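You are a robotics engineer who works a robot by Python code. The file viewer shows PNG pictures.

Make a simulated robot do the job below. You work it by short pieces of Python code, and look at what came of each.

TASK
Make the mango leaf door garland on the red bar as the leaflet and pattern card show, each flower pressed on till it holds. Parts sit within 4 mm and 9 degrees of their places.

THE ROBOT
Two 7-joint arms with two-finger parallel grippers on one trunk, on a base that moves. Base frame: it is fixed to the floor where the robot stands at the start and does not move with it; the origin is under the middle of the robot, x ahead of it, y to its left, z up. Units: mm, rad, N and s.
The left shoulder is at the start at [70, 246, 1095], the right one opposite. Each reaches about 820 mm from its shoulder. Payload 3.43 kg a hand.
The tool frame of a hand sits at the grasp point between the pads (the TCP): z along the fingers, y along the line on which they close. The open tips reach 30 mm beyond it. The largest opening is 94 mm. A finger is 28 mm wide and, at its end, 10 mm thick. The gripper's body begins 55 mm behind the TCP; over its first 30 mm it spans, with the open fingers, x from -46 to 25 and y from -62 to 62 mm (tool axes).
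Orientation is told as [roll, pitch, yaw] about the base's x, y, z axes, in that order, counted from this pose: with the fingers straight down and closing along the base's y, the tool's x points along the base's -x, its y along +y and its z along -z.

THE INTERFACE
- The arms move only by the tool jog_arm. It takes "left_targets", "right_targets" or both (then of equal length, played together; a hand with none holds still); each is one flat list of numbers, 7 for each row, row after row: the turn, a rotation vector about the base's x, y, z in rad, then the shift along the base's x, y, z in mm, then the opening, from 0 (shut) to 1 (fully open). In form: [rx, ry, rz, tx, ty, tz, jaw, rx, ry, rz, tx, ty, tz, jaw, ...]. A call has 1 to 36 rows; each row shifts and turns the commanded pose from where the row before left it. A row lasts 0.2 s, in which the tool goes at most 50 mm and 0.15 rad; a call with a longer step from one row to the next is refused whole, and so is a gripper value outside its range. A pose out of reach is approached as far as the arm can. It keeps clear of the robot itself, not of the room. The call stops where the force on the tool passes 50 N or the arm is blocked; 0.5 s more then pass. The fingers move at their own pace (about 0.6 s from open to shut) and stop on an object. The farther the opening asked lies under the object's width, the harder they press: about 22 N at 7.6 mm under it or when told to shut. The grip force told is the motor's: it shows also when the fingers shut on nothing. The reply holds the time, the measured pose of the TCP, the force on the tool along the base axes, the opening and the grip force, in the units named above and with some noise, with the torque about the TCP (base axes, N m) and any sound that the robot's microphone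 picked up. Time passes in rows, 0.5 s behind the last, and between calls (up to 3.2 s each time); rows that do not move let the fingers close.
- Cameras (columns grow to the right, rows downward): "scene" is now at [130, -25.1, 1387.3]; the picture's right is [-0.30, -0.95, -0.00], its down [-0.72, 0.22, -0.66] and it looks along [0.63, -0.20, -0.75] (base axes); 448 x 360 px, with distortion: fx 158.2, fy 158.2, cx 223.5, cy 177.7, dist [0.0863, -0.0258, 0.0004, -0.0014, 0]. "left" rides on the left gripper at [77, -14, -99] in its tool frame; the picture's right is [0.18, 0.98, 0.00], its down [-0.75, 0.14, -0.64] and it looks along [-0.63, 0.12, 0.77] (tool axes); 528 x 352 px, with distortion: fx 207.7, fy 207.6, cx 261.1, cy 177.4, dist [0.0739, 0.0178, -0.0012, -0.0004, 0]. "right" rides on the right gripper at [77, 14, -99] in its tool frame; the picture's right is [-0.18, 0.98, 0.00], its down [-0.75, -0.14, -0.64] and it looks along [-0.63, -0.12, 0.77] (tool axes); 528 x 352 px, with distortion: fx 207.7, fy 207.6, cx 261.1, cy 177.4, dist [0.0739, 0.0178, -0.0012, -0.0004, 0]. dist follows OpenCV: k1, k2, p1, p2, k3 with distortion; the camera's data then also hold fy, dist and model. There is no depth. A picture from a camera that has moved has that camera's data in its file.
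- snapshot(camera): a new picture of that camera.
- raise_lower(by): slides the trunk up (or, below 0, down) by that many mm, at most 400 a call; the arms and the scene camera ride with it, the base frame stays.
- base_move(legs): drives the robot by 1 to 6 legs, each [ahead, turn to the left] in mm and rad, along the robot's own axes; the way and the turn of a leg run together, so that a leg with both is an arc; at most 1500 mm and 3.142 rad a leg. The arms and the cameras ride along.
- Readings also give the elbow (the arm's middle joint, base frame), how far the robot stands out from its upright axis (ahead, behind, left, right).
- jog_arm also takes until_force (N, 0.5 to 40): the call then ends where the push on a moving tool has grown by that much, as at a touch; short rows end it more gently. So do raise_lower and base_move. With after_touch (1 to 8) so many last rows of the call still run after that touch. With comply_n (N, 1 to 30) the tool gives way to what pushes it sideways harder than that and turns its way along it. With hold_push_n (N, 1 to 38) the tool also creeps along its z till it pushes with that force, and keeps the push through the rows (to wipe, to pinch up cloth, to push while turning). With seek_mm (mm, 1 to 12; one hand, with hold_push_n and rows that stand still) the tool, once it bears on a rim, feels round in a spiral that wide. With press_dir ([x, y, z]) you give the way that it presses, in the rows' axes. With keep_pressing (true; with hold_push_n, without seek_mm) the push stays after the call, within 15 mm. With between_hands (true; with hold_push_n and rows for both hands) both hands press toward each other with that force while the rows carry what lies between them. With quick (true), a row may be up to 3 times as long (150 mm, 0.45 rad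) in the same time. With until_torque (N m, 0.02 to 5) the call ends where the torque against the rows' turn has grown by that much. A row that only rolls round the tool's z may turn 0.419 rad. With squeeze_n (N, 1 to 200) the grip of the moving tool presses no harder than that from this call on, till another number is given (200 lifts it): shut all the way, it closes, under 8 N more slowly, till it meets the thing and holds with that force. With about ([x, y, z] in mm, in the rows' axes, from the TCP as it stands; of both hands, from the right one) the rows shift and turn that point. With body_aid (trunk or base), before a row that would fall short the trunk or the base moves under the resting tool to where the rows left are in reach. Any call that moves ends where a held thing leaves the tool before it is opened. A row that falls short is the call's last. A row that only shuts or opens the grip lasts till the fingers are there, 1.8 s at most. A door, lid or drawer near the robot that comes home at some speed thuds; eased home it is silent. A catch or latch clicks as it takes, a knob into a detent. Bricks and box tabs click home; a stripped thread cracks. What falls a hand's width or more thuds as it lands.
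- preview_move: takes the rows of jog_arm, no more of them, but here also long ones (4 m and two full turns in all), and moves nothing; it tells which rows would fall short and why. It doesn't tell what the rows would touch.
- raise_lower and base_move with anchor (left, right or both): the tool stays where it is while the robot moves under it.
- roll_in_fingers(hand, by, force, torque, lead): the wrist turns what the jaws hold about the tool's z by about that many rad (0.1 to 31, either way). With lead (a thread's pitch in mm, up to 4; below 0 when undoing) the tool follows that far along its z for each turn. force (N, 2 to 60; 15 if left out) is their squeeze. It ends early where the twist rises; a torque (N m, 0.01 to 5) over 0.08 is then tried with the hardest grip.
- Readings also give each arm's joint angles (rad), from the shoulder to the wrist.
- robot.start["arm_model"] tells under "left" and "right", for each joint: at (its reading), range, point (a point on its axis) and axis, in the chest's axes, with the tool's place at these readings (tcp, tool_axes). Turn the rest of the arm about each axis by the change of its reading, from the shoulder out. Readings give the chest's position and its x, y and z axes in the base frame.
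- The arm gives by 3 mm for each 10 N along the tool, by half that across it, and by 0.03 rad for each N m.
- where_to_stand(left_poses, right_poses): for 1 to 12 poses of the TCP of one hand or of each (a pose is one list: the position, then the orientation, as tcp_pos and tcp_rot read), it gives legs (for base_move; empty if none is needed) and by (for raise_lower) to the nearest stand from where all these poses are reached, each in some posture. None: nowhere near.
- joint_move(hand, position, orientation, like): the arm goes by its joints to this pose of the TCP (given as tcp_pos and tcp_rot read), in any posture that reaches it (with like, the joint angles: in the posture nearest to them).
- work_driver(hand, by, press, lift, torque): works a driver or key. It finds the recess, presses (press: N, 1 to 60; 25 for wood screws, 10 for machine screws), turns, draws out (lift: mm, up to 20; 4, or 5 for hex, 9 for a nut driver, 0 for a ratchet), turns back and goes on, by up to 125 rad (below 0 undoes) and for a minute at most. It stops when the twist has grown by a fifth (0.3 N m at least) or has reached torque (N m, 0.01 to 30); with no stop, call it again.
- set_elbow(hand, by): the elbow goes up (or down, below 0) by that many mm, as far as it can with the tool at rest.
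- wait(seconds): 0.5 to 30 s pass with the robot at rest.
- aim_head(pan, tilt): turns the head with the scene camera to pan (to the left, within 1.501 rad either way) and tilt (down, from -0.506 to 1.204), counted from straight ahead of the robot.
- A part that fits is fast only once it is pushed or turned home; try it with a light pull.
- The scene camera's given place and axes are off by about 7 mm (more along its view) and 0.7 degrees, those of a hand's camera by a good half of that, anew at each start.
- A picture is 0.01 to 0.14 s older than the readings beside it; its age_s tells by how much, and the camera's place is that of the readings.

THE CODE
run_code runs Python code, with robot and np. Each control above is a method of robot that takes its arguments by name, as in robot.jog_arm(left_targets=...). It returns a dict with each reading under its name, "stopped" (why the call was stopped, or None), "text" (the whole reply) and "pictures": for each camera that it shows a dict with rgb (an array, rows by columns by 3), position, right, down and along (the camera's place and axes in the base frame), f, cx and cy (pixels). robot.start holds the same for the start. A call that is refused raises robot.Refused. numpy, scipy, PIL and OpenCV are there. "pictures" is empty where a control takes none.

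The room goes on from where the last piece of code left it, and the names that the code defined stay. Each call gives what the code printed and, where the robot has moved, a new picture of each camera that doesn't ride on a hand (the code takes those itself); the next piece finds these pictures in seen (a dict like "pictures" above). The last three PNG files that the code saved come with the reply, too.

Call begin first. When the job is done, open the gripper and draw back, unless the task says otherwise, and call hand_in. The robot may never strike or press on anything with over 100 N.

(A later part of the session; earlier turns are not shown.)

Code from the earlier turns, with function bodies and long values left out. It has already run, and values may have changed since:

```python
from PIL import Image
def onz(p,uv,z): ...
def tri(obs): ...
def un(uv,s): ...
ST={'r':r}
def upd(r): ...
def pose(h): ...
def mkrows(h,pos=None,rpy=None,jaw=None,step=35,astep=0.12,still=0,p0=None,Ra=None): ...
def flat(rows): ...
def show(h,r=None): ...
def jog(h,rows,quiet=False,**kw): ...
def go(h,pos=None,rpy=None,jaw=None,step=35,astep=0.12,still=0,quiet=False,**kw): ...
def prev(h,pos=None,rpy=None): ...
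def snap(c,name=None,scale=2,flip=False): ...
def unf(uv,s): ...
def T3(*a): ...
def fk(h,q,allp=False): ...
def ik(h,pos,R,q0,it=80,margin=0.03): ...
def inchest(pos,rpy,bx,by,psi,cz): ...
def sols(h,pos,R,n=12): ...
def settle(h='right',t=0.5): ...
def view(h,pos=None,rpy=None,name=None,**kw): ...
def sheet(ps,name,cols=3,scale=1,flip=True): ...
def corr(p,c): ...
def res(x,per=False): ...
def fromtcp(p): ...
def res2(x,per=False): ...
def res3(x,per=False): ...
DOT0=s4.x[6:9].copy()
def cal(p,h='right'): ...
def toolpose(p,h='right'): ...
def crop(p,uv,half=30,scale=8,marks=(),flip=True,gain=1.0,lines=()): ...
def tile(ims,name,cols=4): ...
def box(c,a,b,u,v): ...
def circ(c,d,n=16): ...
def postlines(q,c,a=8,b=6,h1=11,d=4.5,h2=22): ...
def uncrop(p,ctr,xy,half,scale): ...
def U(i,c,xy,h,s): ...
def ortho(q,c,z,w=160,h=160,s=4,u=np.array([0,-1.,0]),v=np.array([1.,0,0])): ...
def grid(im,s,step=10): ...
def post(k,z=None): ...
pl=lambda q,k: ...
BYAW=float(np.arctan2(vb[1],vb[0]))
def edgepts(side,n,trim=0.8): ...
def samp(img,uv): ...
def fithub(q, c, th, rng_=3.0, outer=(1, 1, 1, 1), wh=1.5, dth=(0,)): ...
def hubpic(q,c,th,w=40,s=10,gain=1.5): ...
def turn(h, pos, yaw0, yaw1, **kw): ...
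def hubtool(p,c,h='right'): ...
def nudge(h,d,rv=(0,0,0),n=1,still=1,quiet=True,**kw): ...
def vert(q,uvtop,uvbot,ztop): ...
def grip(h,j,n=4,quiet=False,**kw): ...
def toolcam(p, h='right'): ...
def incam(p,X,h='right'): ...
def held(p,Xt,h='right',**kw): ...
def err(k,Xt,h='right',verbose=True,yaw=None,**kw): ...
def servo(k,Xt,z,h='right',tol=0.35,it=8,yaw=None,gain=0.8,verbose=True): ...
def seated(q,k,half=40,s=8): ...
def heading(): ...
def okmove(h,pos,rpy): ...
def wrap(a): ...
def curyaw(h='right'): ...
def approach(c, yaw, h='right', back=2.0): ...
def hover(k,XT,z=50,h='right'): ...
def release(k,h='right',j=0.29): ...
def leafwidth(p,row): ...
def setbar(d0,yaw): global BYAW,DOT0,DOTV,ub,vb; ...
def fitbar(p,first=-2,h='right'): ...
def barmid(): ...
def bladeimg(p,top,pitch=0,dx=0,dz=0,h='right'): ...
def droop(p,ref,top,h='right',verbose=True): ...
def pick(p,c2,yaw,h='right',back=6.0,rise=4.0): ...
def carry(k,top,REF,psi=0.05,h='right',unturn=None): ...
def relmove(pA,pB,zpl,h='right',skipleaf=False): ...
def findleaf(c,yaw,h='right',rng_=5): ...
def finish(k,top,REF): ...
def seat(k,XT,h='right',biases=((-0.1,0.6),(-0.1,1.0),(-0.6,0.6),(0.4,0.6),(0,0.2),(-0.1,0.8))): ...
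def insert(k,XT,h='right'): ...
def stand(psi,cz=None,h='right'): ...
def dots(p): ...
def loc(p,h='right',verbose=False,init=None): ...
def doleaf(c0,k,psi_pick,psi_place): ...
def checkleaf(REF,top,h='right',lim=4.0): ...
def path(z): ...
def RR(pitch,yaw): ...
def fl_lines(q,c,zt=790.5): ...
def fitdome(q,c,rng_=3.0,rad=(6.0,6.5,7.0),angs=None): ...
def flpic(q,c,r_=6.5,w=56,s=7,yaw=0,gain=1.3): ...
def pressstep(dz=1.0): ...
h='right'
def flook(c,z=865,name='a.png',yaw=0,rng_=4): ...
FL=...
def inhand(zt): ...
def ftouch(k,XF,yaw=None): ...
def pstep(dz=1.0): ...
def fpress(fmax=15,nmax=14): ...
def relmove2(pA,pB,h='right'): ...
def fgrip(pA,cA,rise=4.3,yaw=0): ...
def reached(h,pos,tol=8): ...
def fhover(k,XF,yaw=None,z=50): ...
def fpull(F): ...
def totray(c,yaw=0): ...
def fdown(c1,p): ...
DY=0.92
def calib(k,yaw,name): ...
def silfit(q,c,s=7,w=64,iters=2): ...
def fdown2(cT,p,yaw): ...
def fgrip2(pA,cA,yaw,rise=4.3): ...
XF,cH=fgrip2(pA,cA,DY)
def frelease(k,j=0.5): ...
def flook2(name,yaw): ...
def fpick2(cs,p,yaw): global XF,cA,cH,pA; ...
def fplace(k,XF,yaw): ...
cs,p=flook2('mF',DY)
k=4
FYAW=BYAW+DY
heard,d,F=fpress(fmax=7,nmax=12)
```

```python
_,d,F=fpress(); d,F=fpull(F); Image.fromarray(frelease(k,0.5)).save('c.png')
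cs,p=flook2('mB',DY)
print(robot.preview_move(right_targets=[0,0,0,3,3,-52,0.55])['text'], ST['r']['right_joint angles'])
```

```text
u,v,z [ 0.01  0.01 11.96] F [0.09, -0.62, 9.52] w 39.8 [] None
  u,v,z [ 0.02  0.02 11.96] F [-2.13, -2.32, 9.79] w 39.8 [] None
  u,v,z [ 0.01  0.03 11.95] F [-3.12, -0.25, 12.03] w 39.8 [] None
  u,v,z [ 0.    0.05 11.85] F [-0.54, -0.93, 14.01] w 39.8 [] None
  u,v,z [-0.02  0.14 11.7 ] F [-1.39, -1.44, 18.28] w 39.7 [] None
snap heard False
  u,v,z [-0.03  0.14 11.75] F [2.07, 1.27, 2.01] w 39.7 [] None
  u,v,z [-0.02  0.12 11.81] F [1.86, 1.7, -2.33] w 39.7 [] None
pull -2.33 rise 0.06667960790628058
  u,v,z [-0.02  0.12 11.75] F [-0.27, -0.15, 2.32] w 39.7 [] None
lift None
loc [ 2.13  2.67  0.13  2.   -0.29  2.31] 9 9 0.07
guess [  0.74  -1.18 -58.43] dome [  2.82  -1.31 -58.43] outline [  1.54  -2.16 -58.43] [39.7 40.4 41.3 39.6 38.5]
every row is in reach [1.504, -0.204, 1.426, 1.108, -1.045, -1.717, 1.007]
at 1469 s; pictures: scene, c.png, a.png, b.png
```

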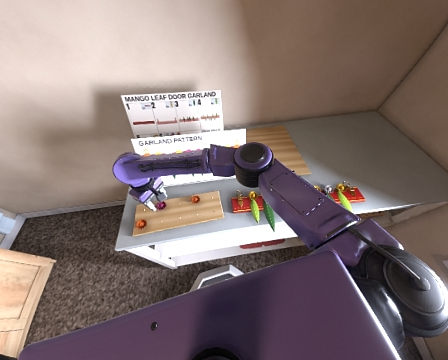

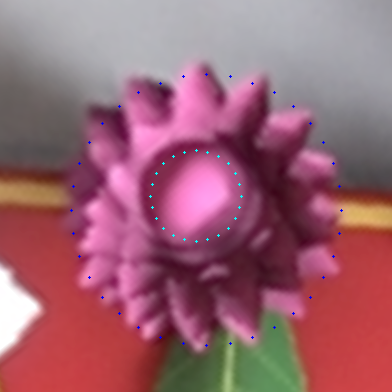

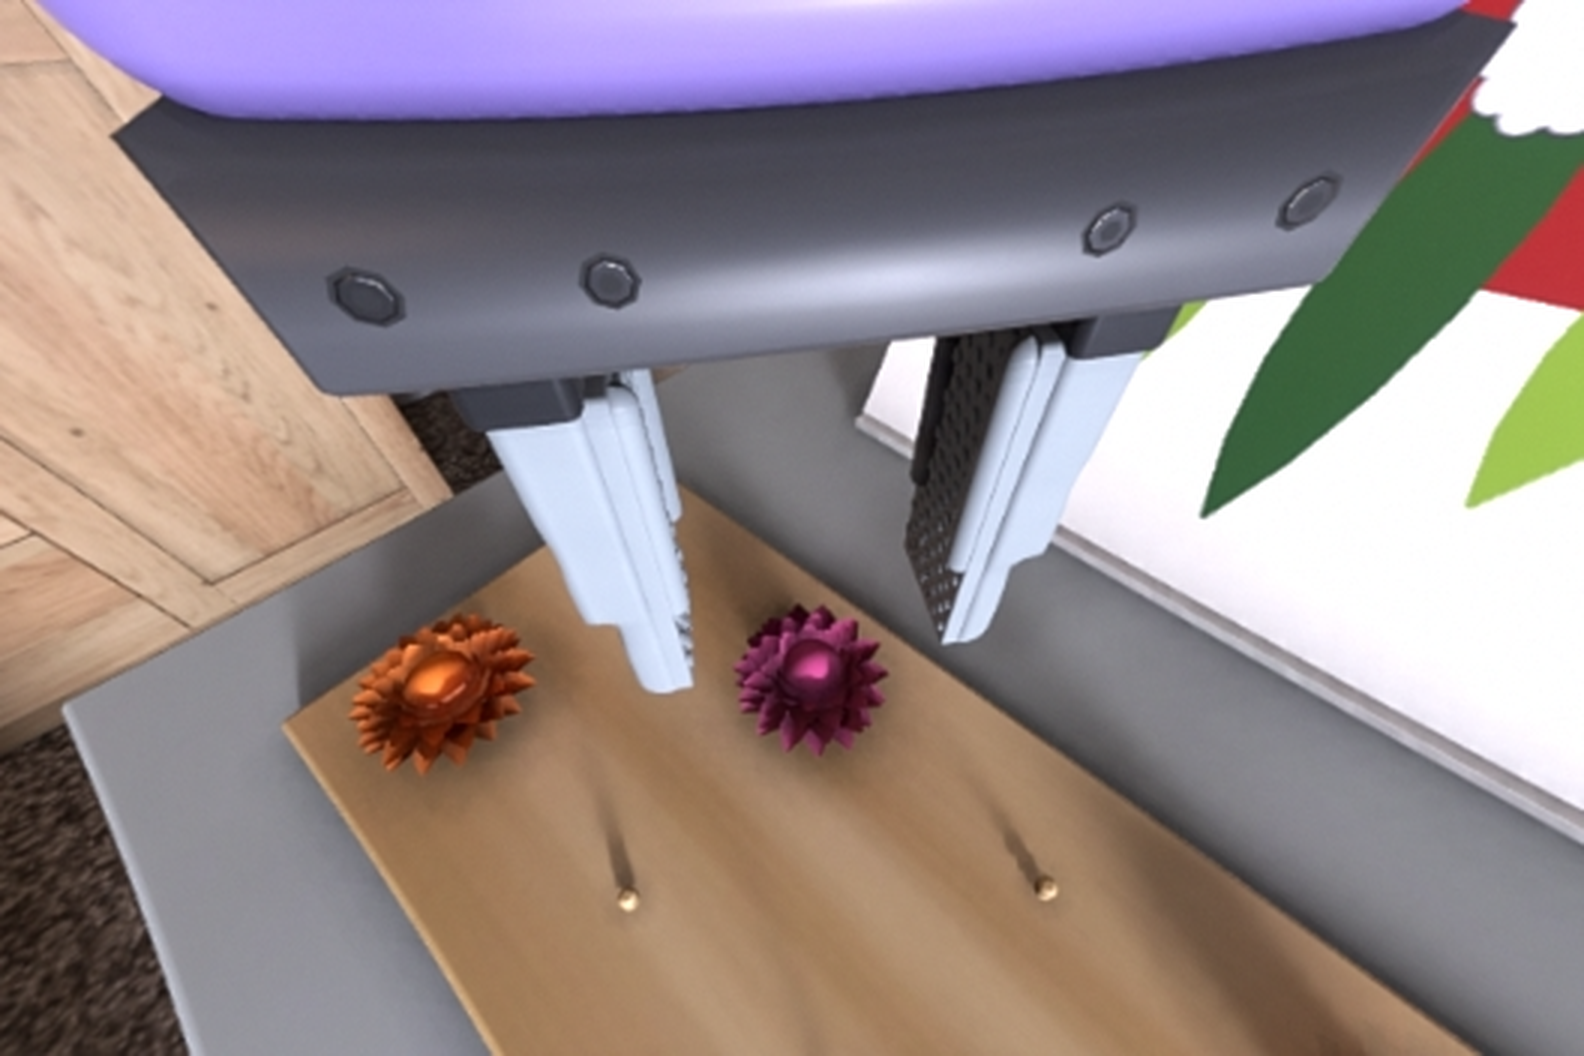

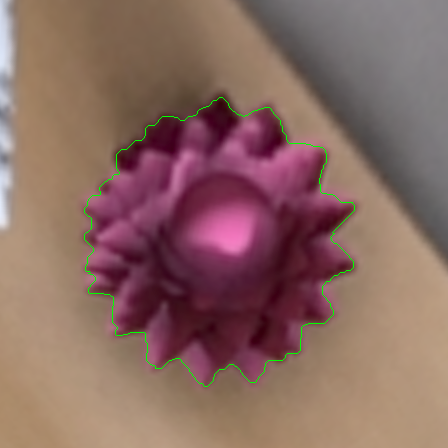

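```python
ok=fpick2(cs,p,DY)
```

```text
right pos [616.8  34.5 819.3] rot [-0.001, 0.004, 0.92] F [ 0.1 -0.7  1.3] w 51.6 gf 0.1 stop stopped in row 15 (right hand): the force on the tool changed by as much as was asked; the commanded pose now lies on the row's line, as far along as the tool got []
touch True [616.8  34.5 819.3] [0.4, -0.3, 0.9] outline in hand [ -0.75   0.76 -11.8 ] [41.1 42.2 41.7 40.4 38.7]
rise [-0.99  0.58  3.55 -1.33 -2.09 -0.35] 80 85 by readings 3.053560969183877
right pos [615.9  35.3 824.5] rot [-0.001, 0.006, 0.92] F [-0.5 -0.2 -0.1] w 40.0 gf 21.8 stop None []
rise after grip [-0.85  0.93  3.67 -1.02 -1.35  0.01] 79 85 by readings 3.1878757423044135
right pos [614.6  35.5 855.3] rot [-0.003, 0.006, 0.92] F [-1.   1.4 -0.7] w 40.0 gf 22.0 stop None []
in hand [  0.3   -1.   -15.47] [40.6 42.6 41.7 40.6 38.9] expected x 0.10615425510714405
dome [  1.58   0.05 -15.47]
[ -0.6   -0.7  -33.97]
at 1483 s; pictures: scene, c.png, a.png, b.png
```

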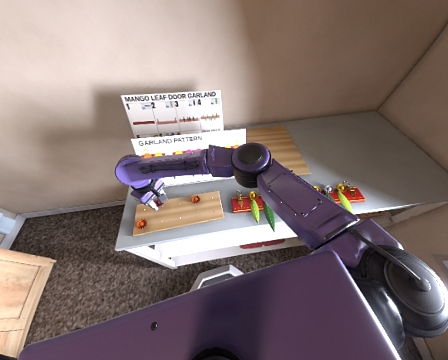

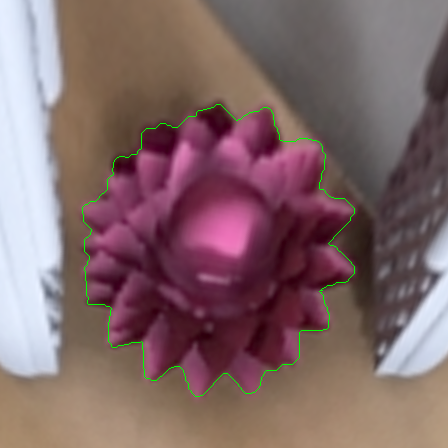

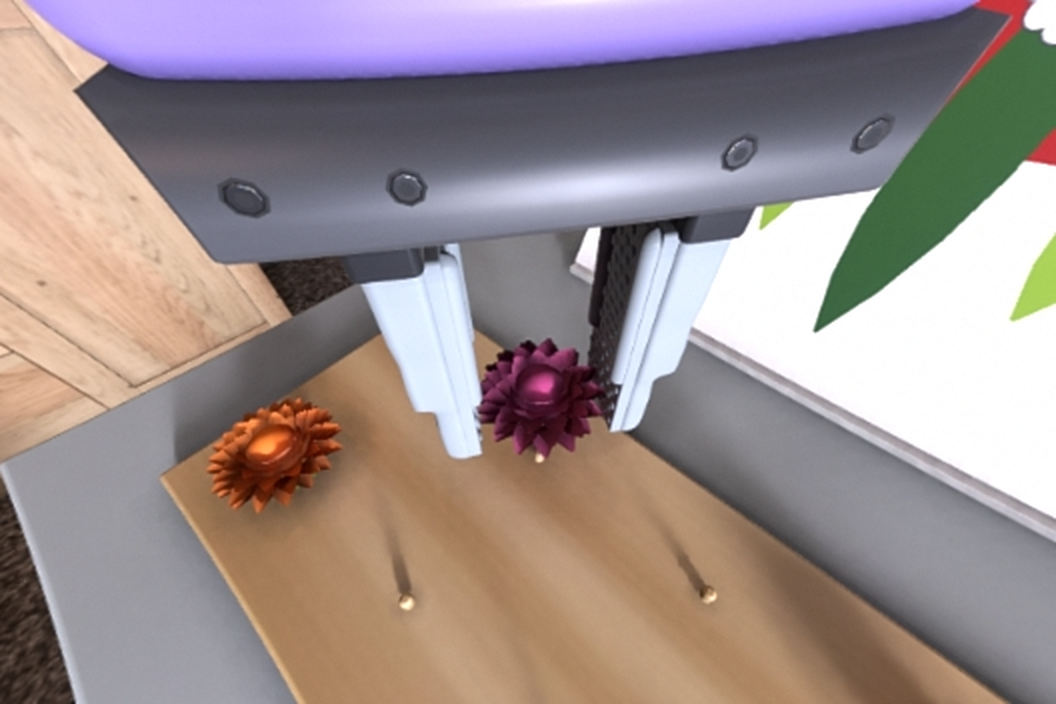

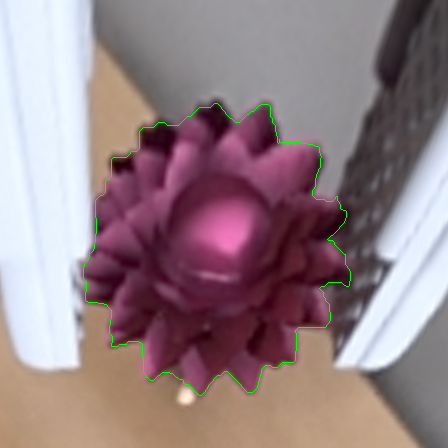

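```python
FL.pop('mB'); k=5; FYAW=BYAW+DY
d=fplace(k,XF,FYAW)
heard,d,F=fpress(fmax=7,nmax=12)
```

```text
right pos [ 572.2 -563.4  884.4] rot [0.001, -0.005, 0.856] F [ 0.2 -0.5  0.7] w 40.0 gf 21.9 stop None []
[1.731, 1.744, 1.255, 2.115, -1.141, -1.738, 0.145]
  off u,v,z [ 0.25  0.57 56.92] ang(mrad) [ 0. -7.  2.] n 10 fit [3.3 0.9 0.7 2.3] F [0.2, -0.5, 0.7]
  off u,v,z [-1.37  0.76 37.89] ang(mrad) [ 1. -6.  2.] n 10 fit [1.3 0.7 0.6 0.2] F [-0.2, 0.8, -0.8]
  off u,v,z [-0.49  0.77 38.65] ang(mrad) [ 1. -6.  2.] n 10 fit [ 1.4  1.3  1.  -0.6] F [-0.7, -0.1, 0.2]
  off u,v,z [-0.48  0.77 38.65] ang(mrad) [ 1. -6.  2.] n 10 fit [ 1.4  1.3  1.  -0.6] F [-0.7, -0.1, 0.2]
  off u,v,z [ 0.58  0.13 24.77] ang(mrad) [ 1. -6.  1.] n 10 fit [ 2.1  0.8 -0.6 -0.2] F [-0.5, -0.4, 0.3]
  off u,v,z [-0.47 -0.91 23.12] ang(mrad) [ 2. -6.  2.] n 10 fit [ 1.   1.5 -0.   0.1] F [0.3, 0.2, 0.3]
  off u,v,z [-0.5   0.3  22.97] ang(mrad) [ 2. -5.  2.] n 10 fit [ 1.1  1.5 -0.1  2.5] F [-0.6, -0.8, -0.5]
  off u,v,z [-0.63 -0.49 23.71] ang(mrad) [-0. -7.  1.] n 10 fit [0.4 1.  0.8 0.5] F [0.2, -0.3, -1.0]
  off u,v,z [ 0.19 -0.57 23.83] ang(mrad) [-0. -7.  2.] n 10 fit [-0.1  1.1 -0.   1. ] F [-0.4, 0.2, -0.1]
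  off u,v,z [ 0.38 -0.53 23.81] ang(mrad) [-0. -7.  1.] n 10 fit [-0.1  1.  -0.1  1.1] F [0.3, 0.1, -0.8]
  off u,v,z [ 0.37 -0.43 24.51] ang(mrad) [ 1. -7.  1.] n 10 fit [0.9 0.8 0.1 2.6] F [-0.8, 0.0, 0.7]
stopped None
  off u,v,z [-0.12 -0.24 12.05] ang(mrad) [ 2. -6.  2.] n 10 fit [2.1 1.  0.5 0.1] F [-0.9, -0.1, -0.3]
  u,v,z [-0.09 -0.21 12.11] F [0.25, 0.49, 0.14] w 39.6 [] None
  u,v,z [-0.68 -0.04 11.15] F [0.12, -1.59, 0.94] w 39.6 [] None
  u,v,z [-0.36  0.16 11.41] F [0.95, -1.94, 3.7] w 39.6 ['heard: snap'] None
  u,v,z [-0.26  0.22 11.49] F [0.31, 0.02, 5.1] w 39.6 [] None
  u,v,z [-0.22  0.21 11.38] F [0.16, -0.03, 7.2] w 39.6 [] None
snap heard True
at 1507 s; pictures: scene, a.png
```

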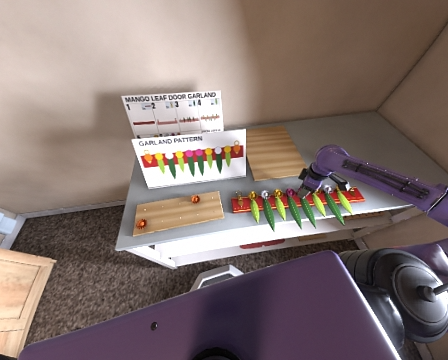

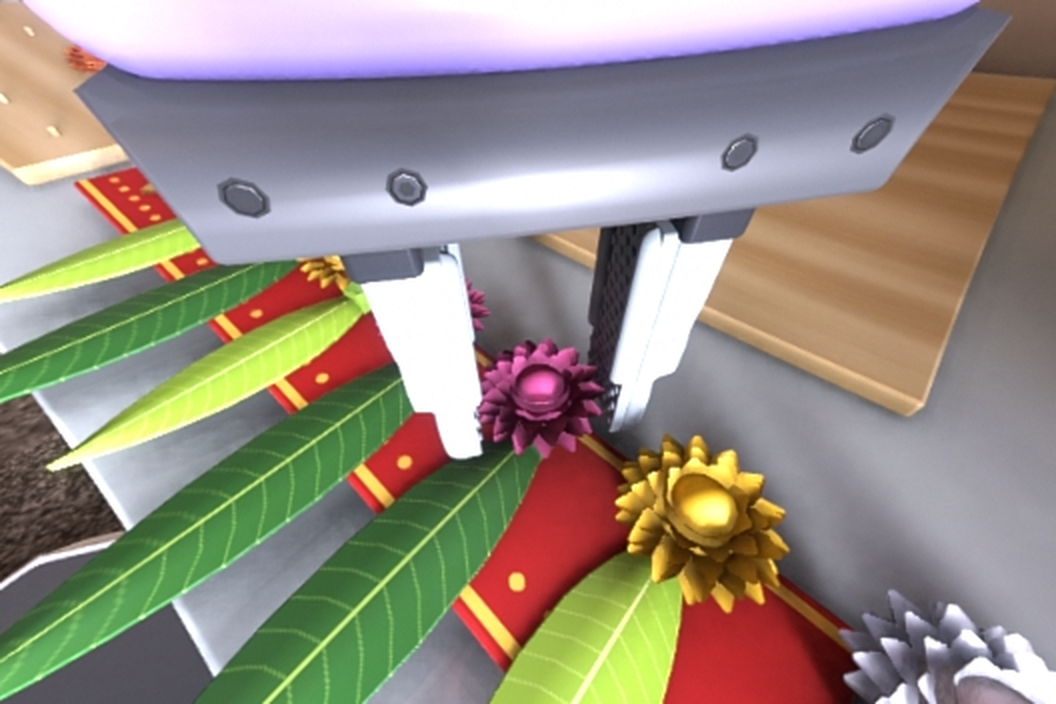

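```python
_,d,F=fpress(); d,F=fpull(F); Image.fromarray(frelease(k,0.5)).save('c.png')
cs,p=flook2('oB',DY)
```

```text
u,v,z [-0.23  0.23 11.33] F [-0.13, -0.72, 11.68] w 39.6 [] None
  u,v,z [-0.19  0.24 11.41] F [-0.36, -2.6, 14.41] w 39.6 [] None
  u,v,z [-0.17  0.26 11.37] F [-1.09, -3.0, 16.42] w 39.6 [] None
snap heard False
  u,v,z [-0.16  0.29 11.38] F [-2.01, 2.07, 2.77] w 39.6 [] None
  u,v,z [-0.18  0.27 11.35] F [0.02, 0.71, -0.22] w 39.6 [] None
  u,v,z [-0.19  0.26 11.38] F [-0.08, 0.72, -5.15] w 39.6 [] None
pull -5.15 rise 0.0031020053322663443
  u,v,z [-0.21  0.26 11.27] F [1.98, -0.62, 2.27] w 39.6 [] None
lift None
loc [-0.72  2.82  0.5   1.94 -0.02 -0.93] 10 10 0.06
guess [  0.37  -1.28 -56.05] dome [  2.39  -1.67 -56.05] outline [  1.07  -1.81 -56.05] [40.3 41.1 41.1 40.1 39.1]
at 1526 s; pictures: scene, c.png, a.png, b.png
```

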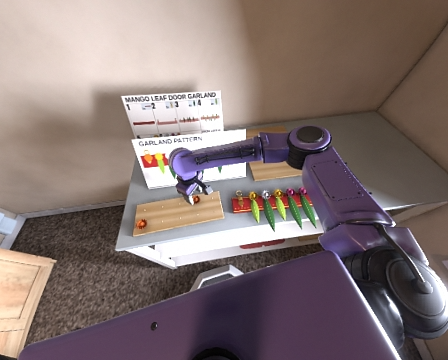

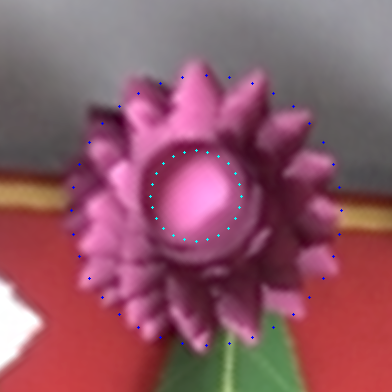

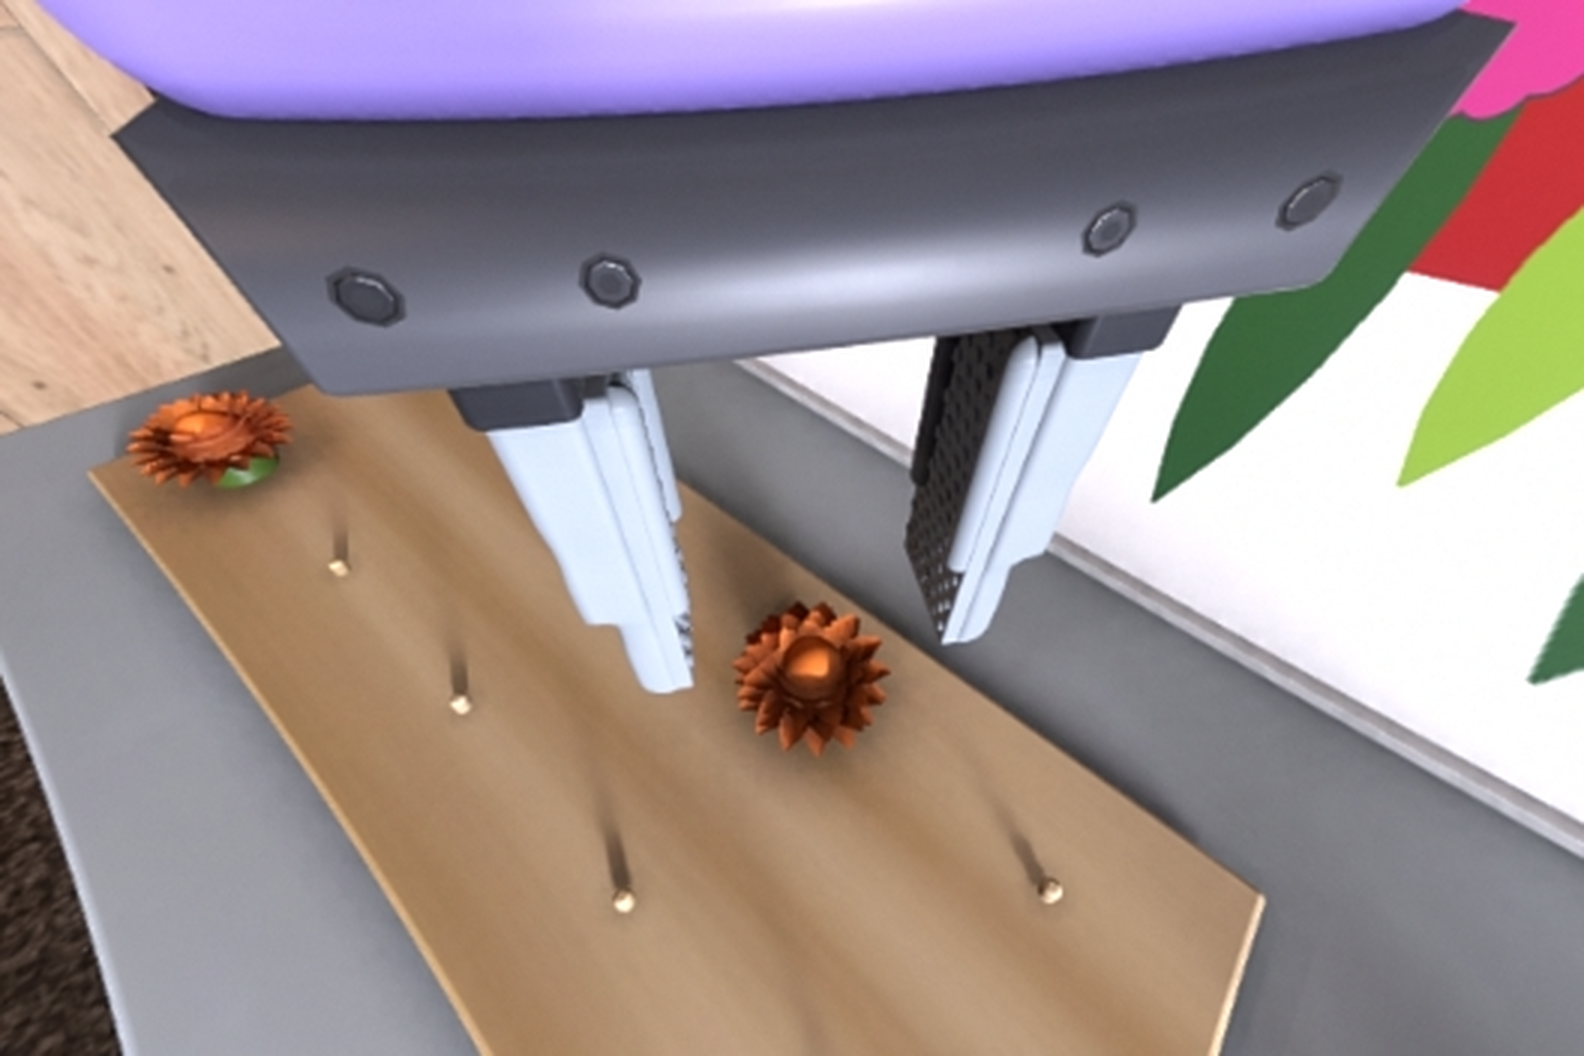

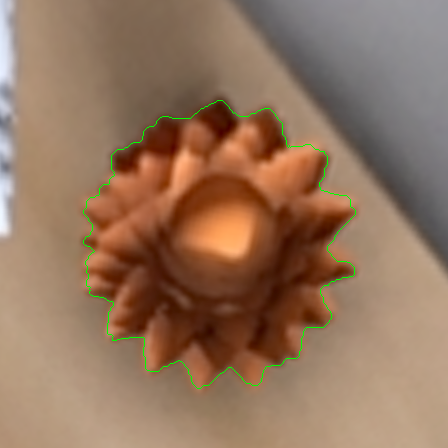

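```python
ok=fpick2(cs,p,DY)
```

```text
right pos [ 618.7 -107.4  819.2] rot [0.0, -0.004, 0.924] F [0.5 0.  0.9] w 51.7 gf 0.0 stop stopped in row 15 (right hand): the force on the tool changed by as much as was asked; the commanded pose now lies on the row's line, as far along as the tool got []
touch True [ 618.7 -107.5  819.2] [-0.4, 0.5, -0.2] outline in hand [  1.59   0.85 -11.8 ] [41.4 42.3 41.9 41.2 38.6]
rise [ 1.68  1.86  3.73 -0.21 -0.3   0.06] 14 15 by readings 2.6307830836052517
right pos [ 619.8 -104.8  824. ] rot [-0.001, -0.004, 0.922] F [-0.3  0.   0.1] w 39.9 gf 21.4 stop None []
rise after grip [ 1.93  1.64  3.91 -0.49  0.75 -0.05] 14 15 by readings 2.7593886712325
right pos [ 617.8 -105.2  853.8] rot [-0.001, -0.004, 0.922] F [ 0.2 -0.4  0.2] w 39.9 gf 22.2 stop None []
in hand [ -0.11  -1.13 -15.71] [40.1 41.7 41.3 40.4 38.4] expected x -0.34285665116806796
dome [  1.12   0.03 -15.71]
[ -1.01  -0.7  -34.21]
at 1540 s; pictures: scene, c.png, a.png, b.png
```

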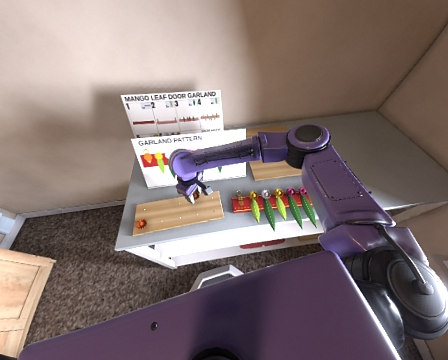

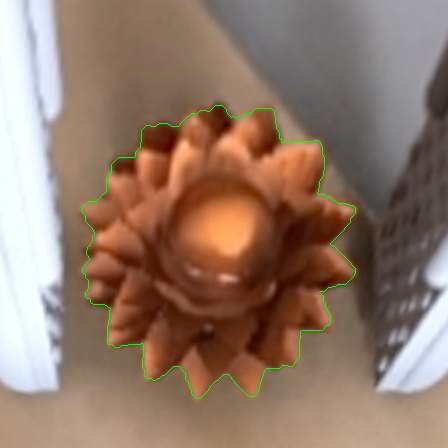

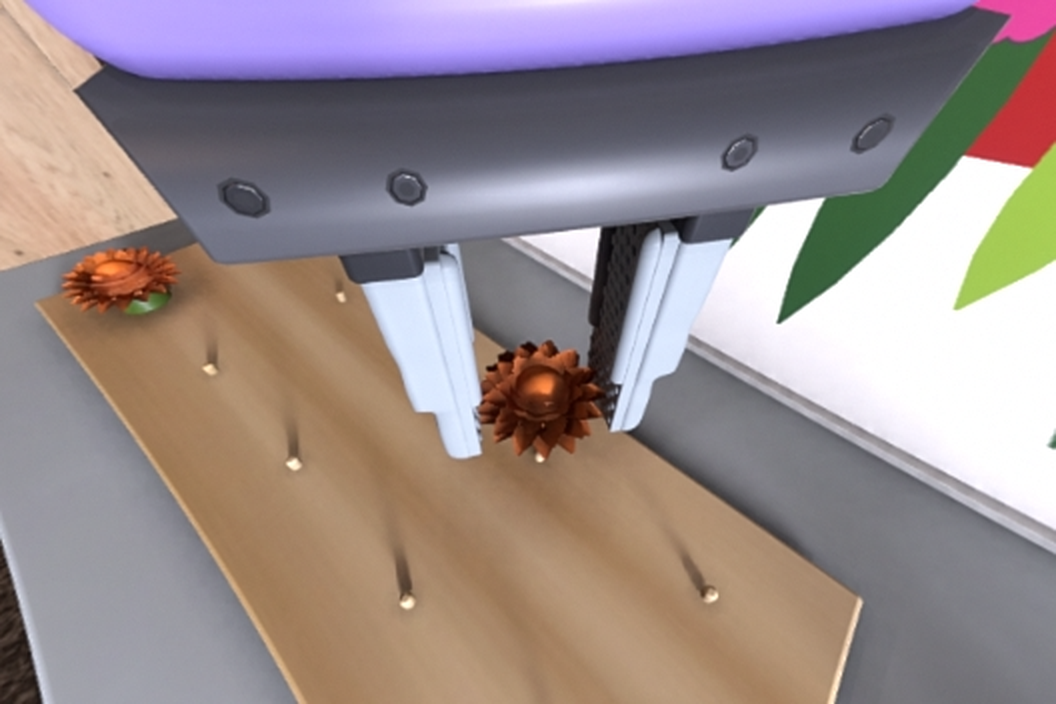

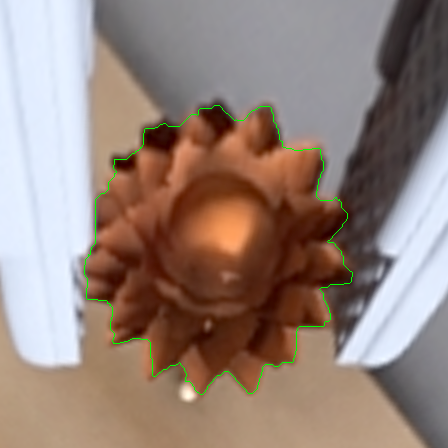

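```python
FL.pop('oB'); k=9; FYAW=BYAW+DY
d=fplace(k,XF,FYAW)
heard,d,F=fpress(fmax=7,nmax=12)
```

```text
right pos [ 559.  -773.7  884.9] rot [-0.003, -0.001, 0.851] F [-0.3 -0.4  0. ] w 39.9 gf 22.1 stop None []
[1.794, 1.843, 1.253, 1.571, -1.086, -1.763, -0.483]
  off u,v,z [-6.91 -0.31 57.33] ang(mrad) [-3. -5. -3.] n 10 fit [1.3 4.2 0.4 1.5] F [-0.3, -0.4, 0.0]
  off u,v,z [-0.85 -0.08 38.24] ang(mrad) [-3. -5. -3.] n 9 fit [0.5 2.3 1.2 1.1] F [0.4, -0.4, -0.1]
  off u,v,z [-0.85 -0.08 38.18] ang(mrad) [-3. -5. -3.] n 9 fit [0.5 2.3 1.1 1.2] F [0.4, -0.4, -0.1]
  off u,v,z [-0.77  0.45 23.39] ang(mrad) [-3. -5. -3.] n 10 fit [0.9 3.7 0.2 1.1] F [0.3, 0.2, -0.7]
  off u,v,z [ 0.15  0.21 24.26] ang(mrad) [-4. -5. -3.] n 10 fit [ 1.8  2.2 -0.6  0.4] F [0.7, -0.3, -0.6]
stopped None
  off u,v,z [ 0.15  0.57 12.6 ] ang(mrad) [-2. -5. -2.] n 9 fit [1.6 3.5 0.6 1.1] F [-0.9, -0.7, 0.3]
  u,v,z [ 0.09  0.64 11.38] F [-0.12, 0.42, -0.18] w 39.9 [] None
  u,v,z [-0.16  0.3  11.56] F [-0.97, 2.84, 1.79] w 39.9 ['heard: snap'] None
  u,v,z [-0.19  0.3  11.5 ] F [-2.14, 0.69, 4.28] w 39.9 [] None
  u,v,z [-0.16  0.3  11.52] F [-2.62, 1.99, 6.38] w 39.9 [] None
  u,v,z [-0.17  0.28 11.58] F [-2.18, -0.32, 8.76] w 39.9 [] None
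snap heard True
at 1560 s; pictures: scene, a.png
```

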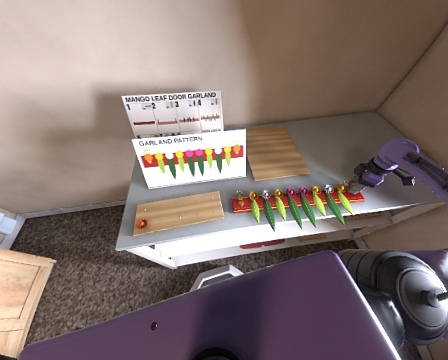

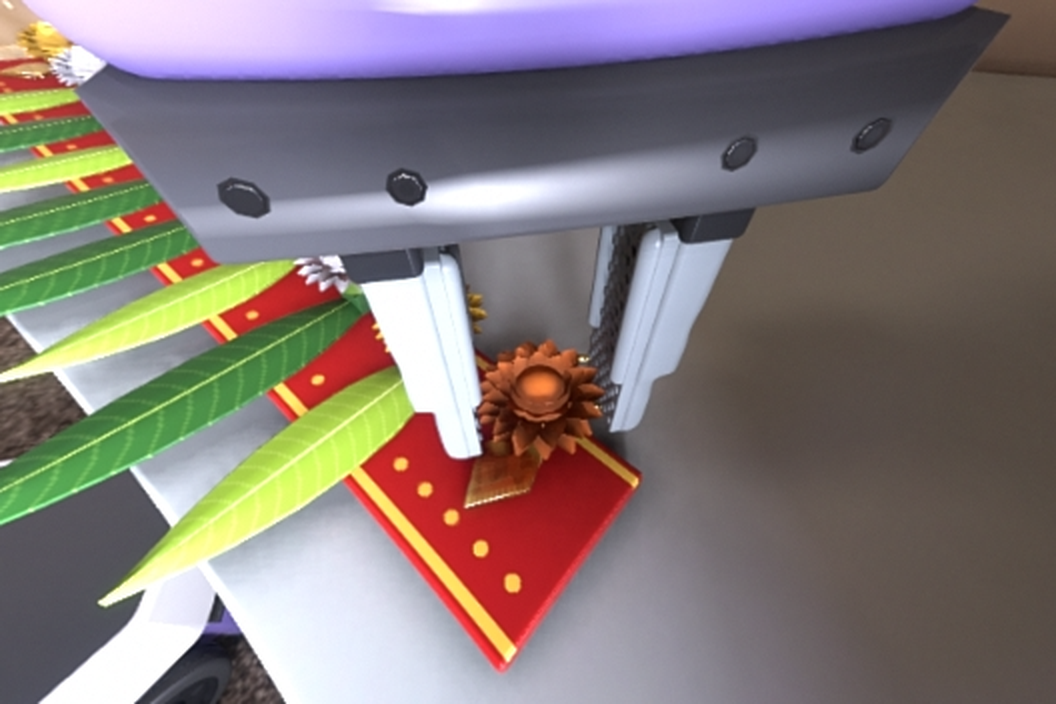

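```python
_,d,F=fpress(); d,F=fpull(F); Image.fromarray(frelease(k,0.5)).save('c.png')
p0=pose(h)[0]; go(h,[p0[0],p0[1],925],quiet=True); assert okmove(h,[590,-20,925],[0,0,DY]); go(h,[590,-20,925],[0,0,DY],quiet=True); reached(h,[590,-20,925])
stand(0.38)
cs,p=flook2('oF',DY)
print(robot.preview_move(right_targets=[0,0,0,3,3,-52,0.55])['text'], ST['r']['right_joint angles'])
```

```text
u,v,z [-0.18  0.27 11.55] F [-1.31, -1.86, 12.48] w 39.9 [] None
  u,v,z [-0.19  0.27 11.49] F [1.06, -3.22, 14.35] w 39.9 [] None
  u,v,z [-0.18  0.28 11.49] F [-0.87, -2.14, 14.46] w 39.9 [] None
  u,v,z [-0.18  0.3  11.48] F [-1.56, -0.36, 16.22] w 39.9 [] None
snap heard False
  u,v,z [-0.19  0.29 11.51] F [-0.85, 1.45, 5.98] w 39.9 [] None
  u,v,z [-0.2   0.3  11.48] F [-0.09, 2.98, -0.16] w 39.9 [] None
  u,v,z [-0.2   0.3  11.53] F [-0.31, 3.12, -0.41] w 39.9 [] None
  u,v,z [-0.2   0.3  11.52] F [-0.05, 2.77, -0.12] w 39.9 [] None
  u,v,z [-0.2   0.29 11.52] F [0.21, 1.26, -2.09] w 39.9 [] None
pull -2.09 rise 0.008494700356436624
  u,v,z [-0.2   0.28 11.51] F [-0.6, 0.41, -0.15] w 39.9 [] None
lift None
loc [-0.29  3.26  0.5   1.6  -0.05  0.94] 9 9 0.08
base None [166.6, -154.5, 0.385] [168.3, -157.0, 1129.1] []
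right pos [590.9 -23.6 924.7] rot [-0.002, -0.003, 0.917] F [-0.1  1.1 -0.3] w 47.2 gf 0.2 stop None []
0.38 [1.702, 0.464, 1.396, 1.834, -0.967, -1.716, 1.342] [614.8, -355.5, 1158.4]
guess [ -2.3   -0.84 -55.65] dome [  0.85   1.11 -55.65] outline [ -0.62   0.69 -55.65] [40.4 41.3 41.4 40.1 39.1]
every row is in reach [1.573, 0.0, 1.356, 1.384, -1.045, -1.623, 1.326]
at 1592 s; pictures: scene, c.png, a.png, b.png
```

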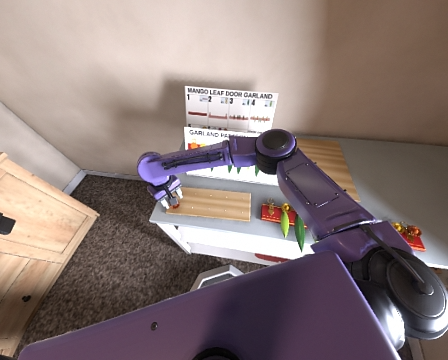

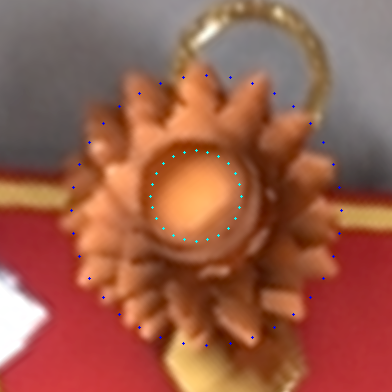

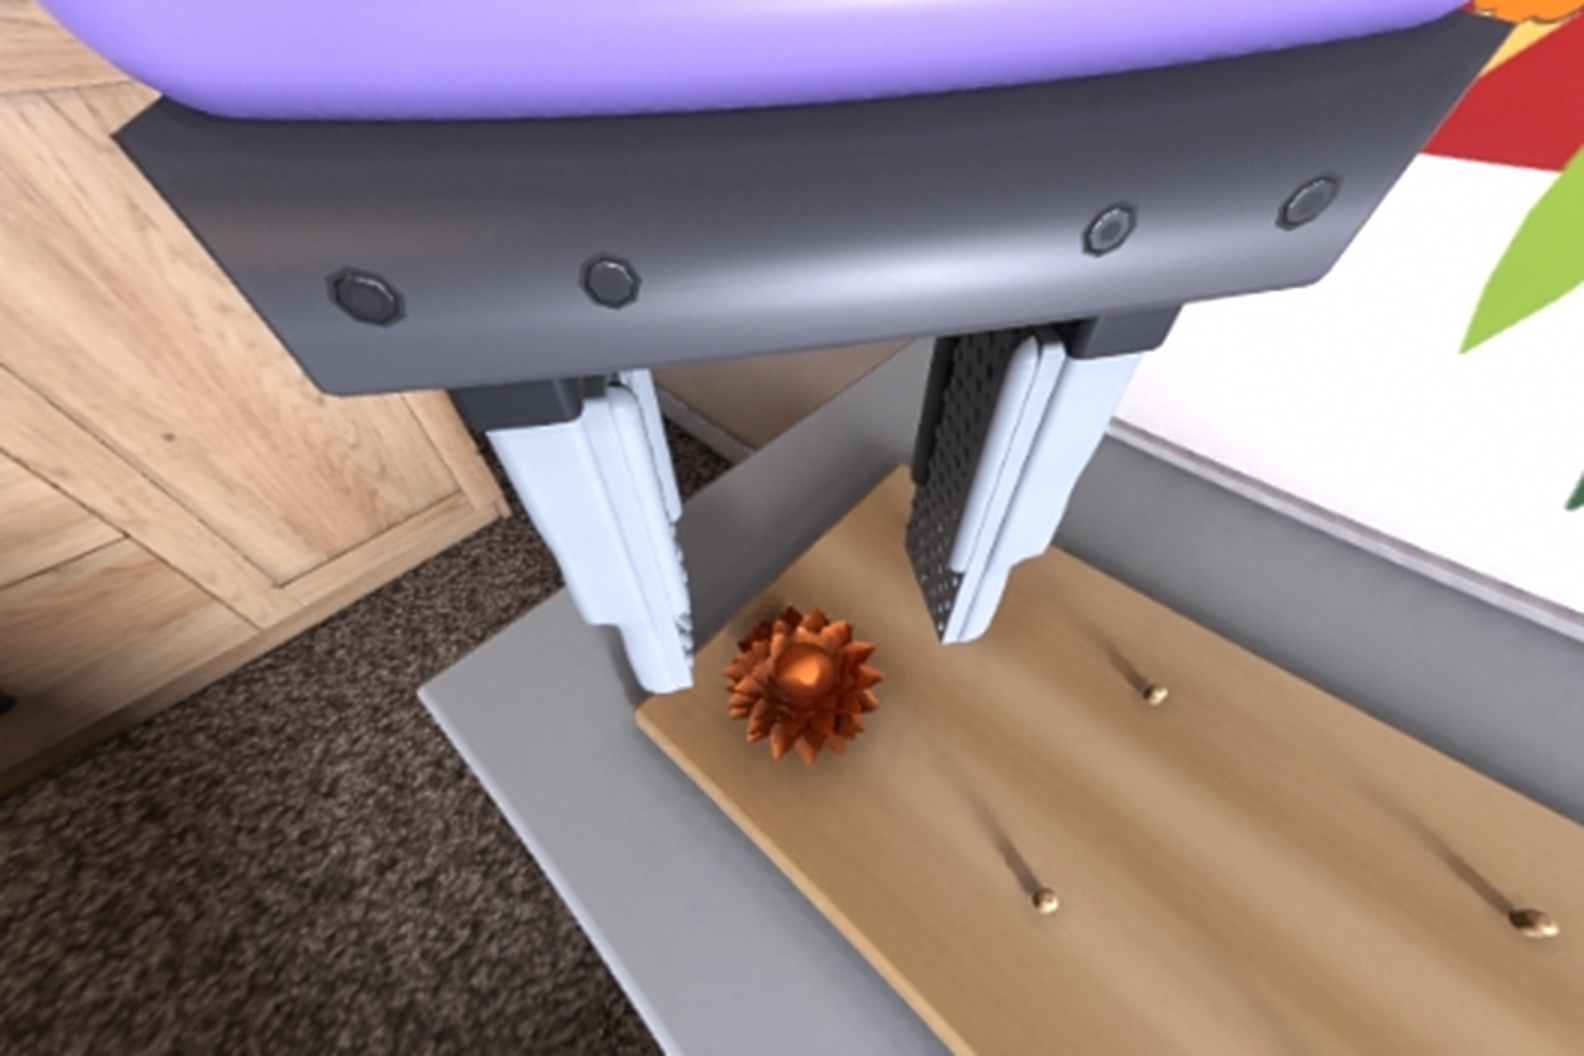

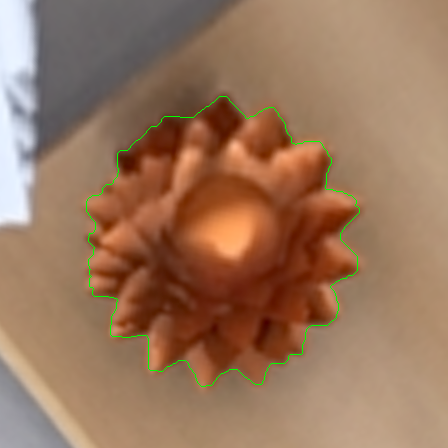

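```python
ok=fpick2(cs,p,DY)
```

```text
right pos [552.  104.2 819.9] rot [-0.001, -0.003, 0.917] F [-0.2 -0.7  1. ] w 52.1 gf 0.0 stop stopped in row 15 (right hand): the force on the tool changed by as much as was asked; the commanded pose now lies on the row's line, as far along as the tool got []
touch True [551.9 103.8 819.9] [0.5, 0.0, 1.5] outline in hand [ -1.42  -0.13 -11.8 ] [41.6 42.2 41.4 40.5 38.5]
rise [-2.    0.47  3.32  1.08 -0.49  0.45] 5 5 by readings 3.6229543805084177
right pos [551.1 102.4 823.1] rot [0.0, 0.0, 0.919] F [-0.2 -0.3  0.6] w 39.8 gf 20.7 stop None []
rise after grip [-2.25  0.16  3.16  0.32  0.18  0.41] 5 5 by readings 3.2811445112472484
right pos [549.7 103.6 852. ] rot [-0.001, -0.001, 0.918] F [0.2 0.8 0. ] w 39.8 gf 20.5 stop None []
in hand [  0.11  -0.89 -14.96] [40.5 42.1 41.7 40.5 38.5] expected x 0.832143191772476
dome [  1.82   0.18 -14.96]
[ -0.79  -0.7  -33.46]
at 1606 s; pictures: scene, c.png, a.png, b.png
```

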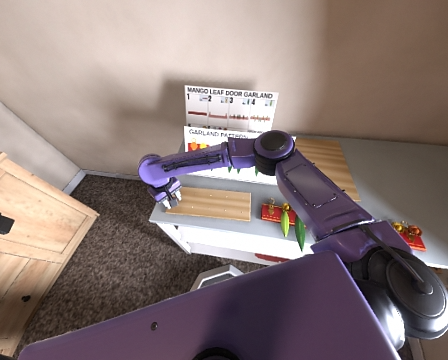

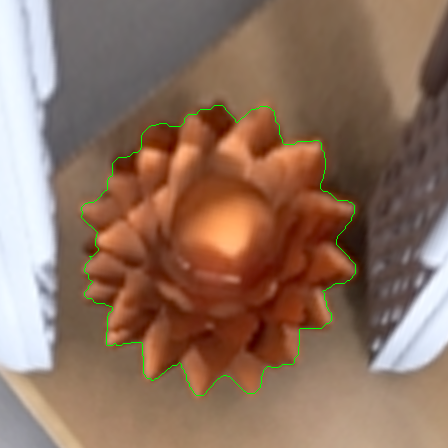

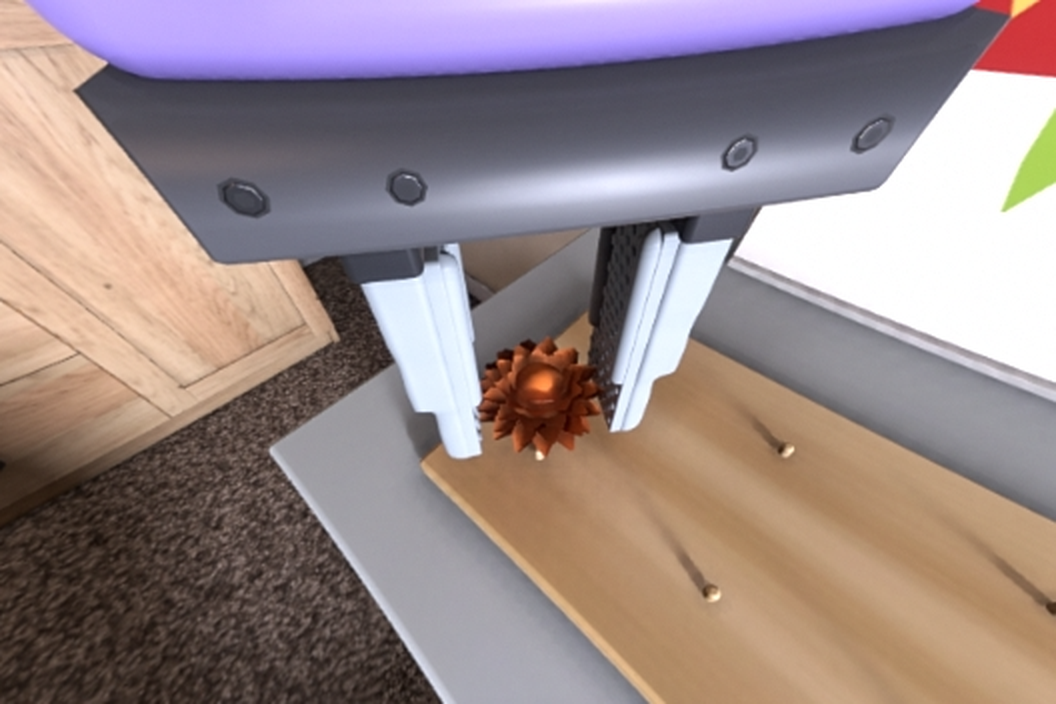

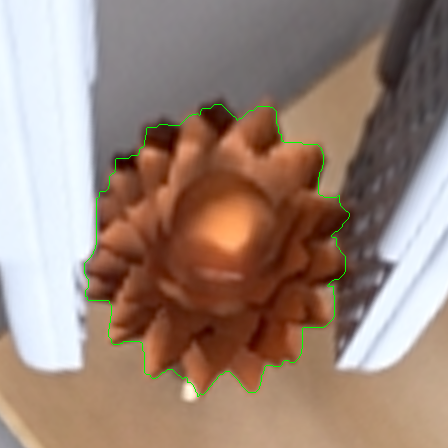

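```python
XF=np.array([-0.55,-0.7,-33.8]); k=0; FYAW=BYAW+DY
p0=pose(h)[0]; go(h,[p0[0],p0[1],915],quiet=True,step=25); go(h,[590,-100,920],[0,0,DY],quiet=True,step=25); reached(h,[590,-100,920])
stand(0.08)
setbar(DOT0-[0.5,2.8,0],BYAW)
fhover(k,XF,yaw=FYAW,z=55); d,a,q=servo(k,XF,38,tol=1.0,gain=0.6,yaw=FYAW); p=snap(h,'a.png',2,True)
```

```text
base None [165.4, -159.9, 0.084] [167.8, -157.5, 1123.9] []
right pos [589.2 -97.5 922.8] rot [0.002, 0.003, 0.925] F [ 0.6 -1.  -0.7] w 39.5 gf 19.5 stop None []
0.08 [1.672, 0.293, 1.438, 1.751, -0.951, -1.749, 1.14] [542.4, -428.3, 1149.0]
right pos [ 590.9 -295.6  882.5] rot [-0.002, -0.001, 0.857] F [-0.5 -0.7 -0.7] w 39.5 gf 20.2 stop None []
[1.627, 0.962, 1.349, 2.149, -1.133, -1.686, 0.925]
  off u,v,z [-0.46  1.34 56.42] ang(mrad) [-4. -0.  1.] n 5 fit [0.4 1.2 1.4 0.4] F [-0.5, -0.7, -0.7]
  off u,v,z [-0.39  0.86 39.18] ang(mrad) [-2. -1.  1.] n 5 fit [ 0.8 -0.2  1.4  1.1] F [0.5, 0.0, 0.3]
at 1617 s; pictures: scene, a.png
```

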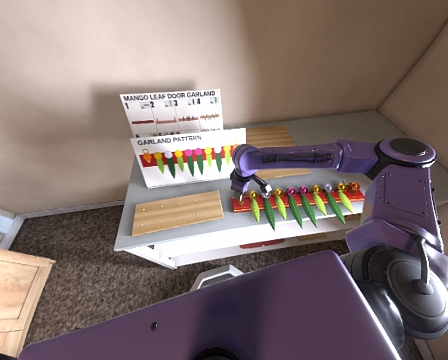

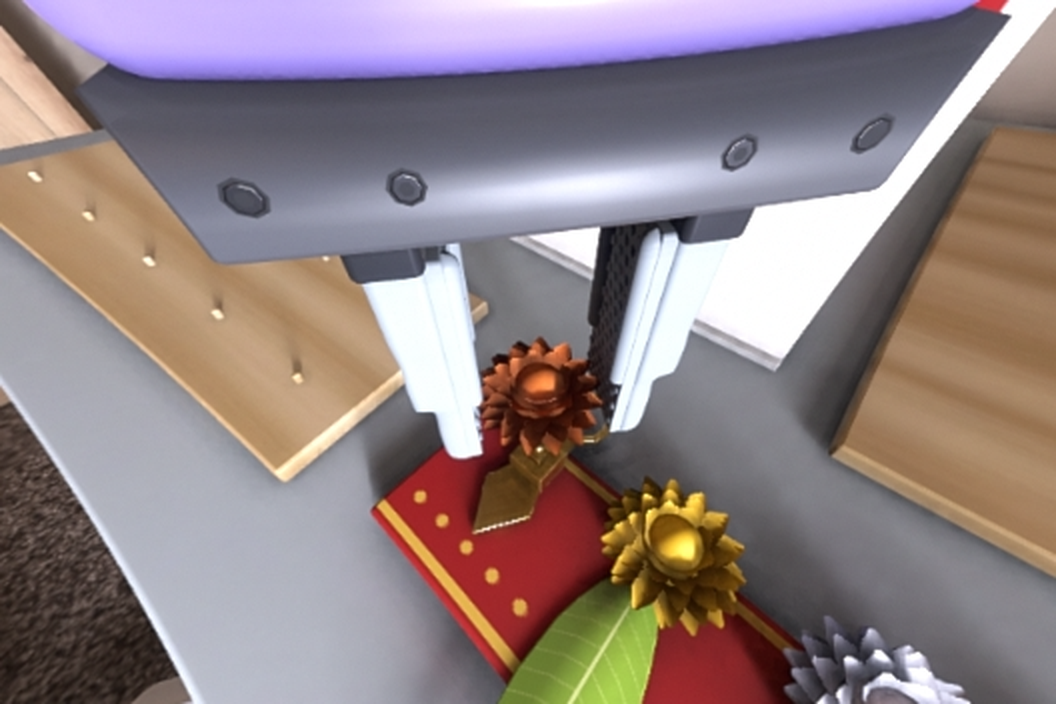

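```python
c_new,wd,o=silfit(toolcam(p),[0.3,-0.8,-15.3]); c_old,wd0,o0=silfit(toolcam(pH),[0.3,-0.8,-15.3]); print(c_old,wd0,c_new,wd)
dn=fitdome(toolcam(p),np.array([1.8,0.1,-15.3]),rng_=1.5,rad=(6.5,)); do=fitdome(toolcam(pH),np.array([1.8,0.1,-15.3]),rng_=1.5,rad=(6.5,)); print(do,dn)
Image.fromarray(np.hstack([flpic(toolcam(pH),np.array([0.4,-0.7,-15.3]),s=10),flpic(toolcam(p),np.array([0.4,-0.7,-15.3]),s=10)])).save('b.png')
```

```text
[  0.3   -0.97 -15.3 ] [40.7 42.2 41.9 40.7 38.7] [  0.67  -0.91 -15.3 ] [40.1 41.1 40.4 40.4 38.7]
(array([  2.04,  -0.06, -15.3 ]), 6.5, np.float64(0.7784295082092285)) (array([  2.02,  -0.27, -15.3 ]), 6.5, np.float64(0.9347831010818481))
at 1617 s; pictures: b.png
```

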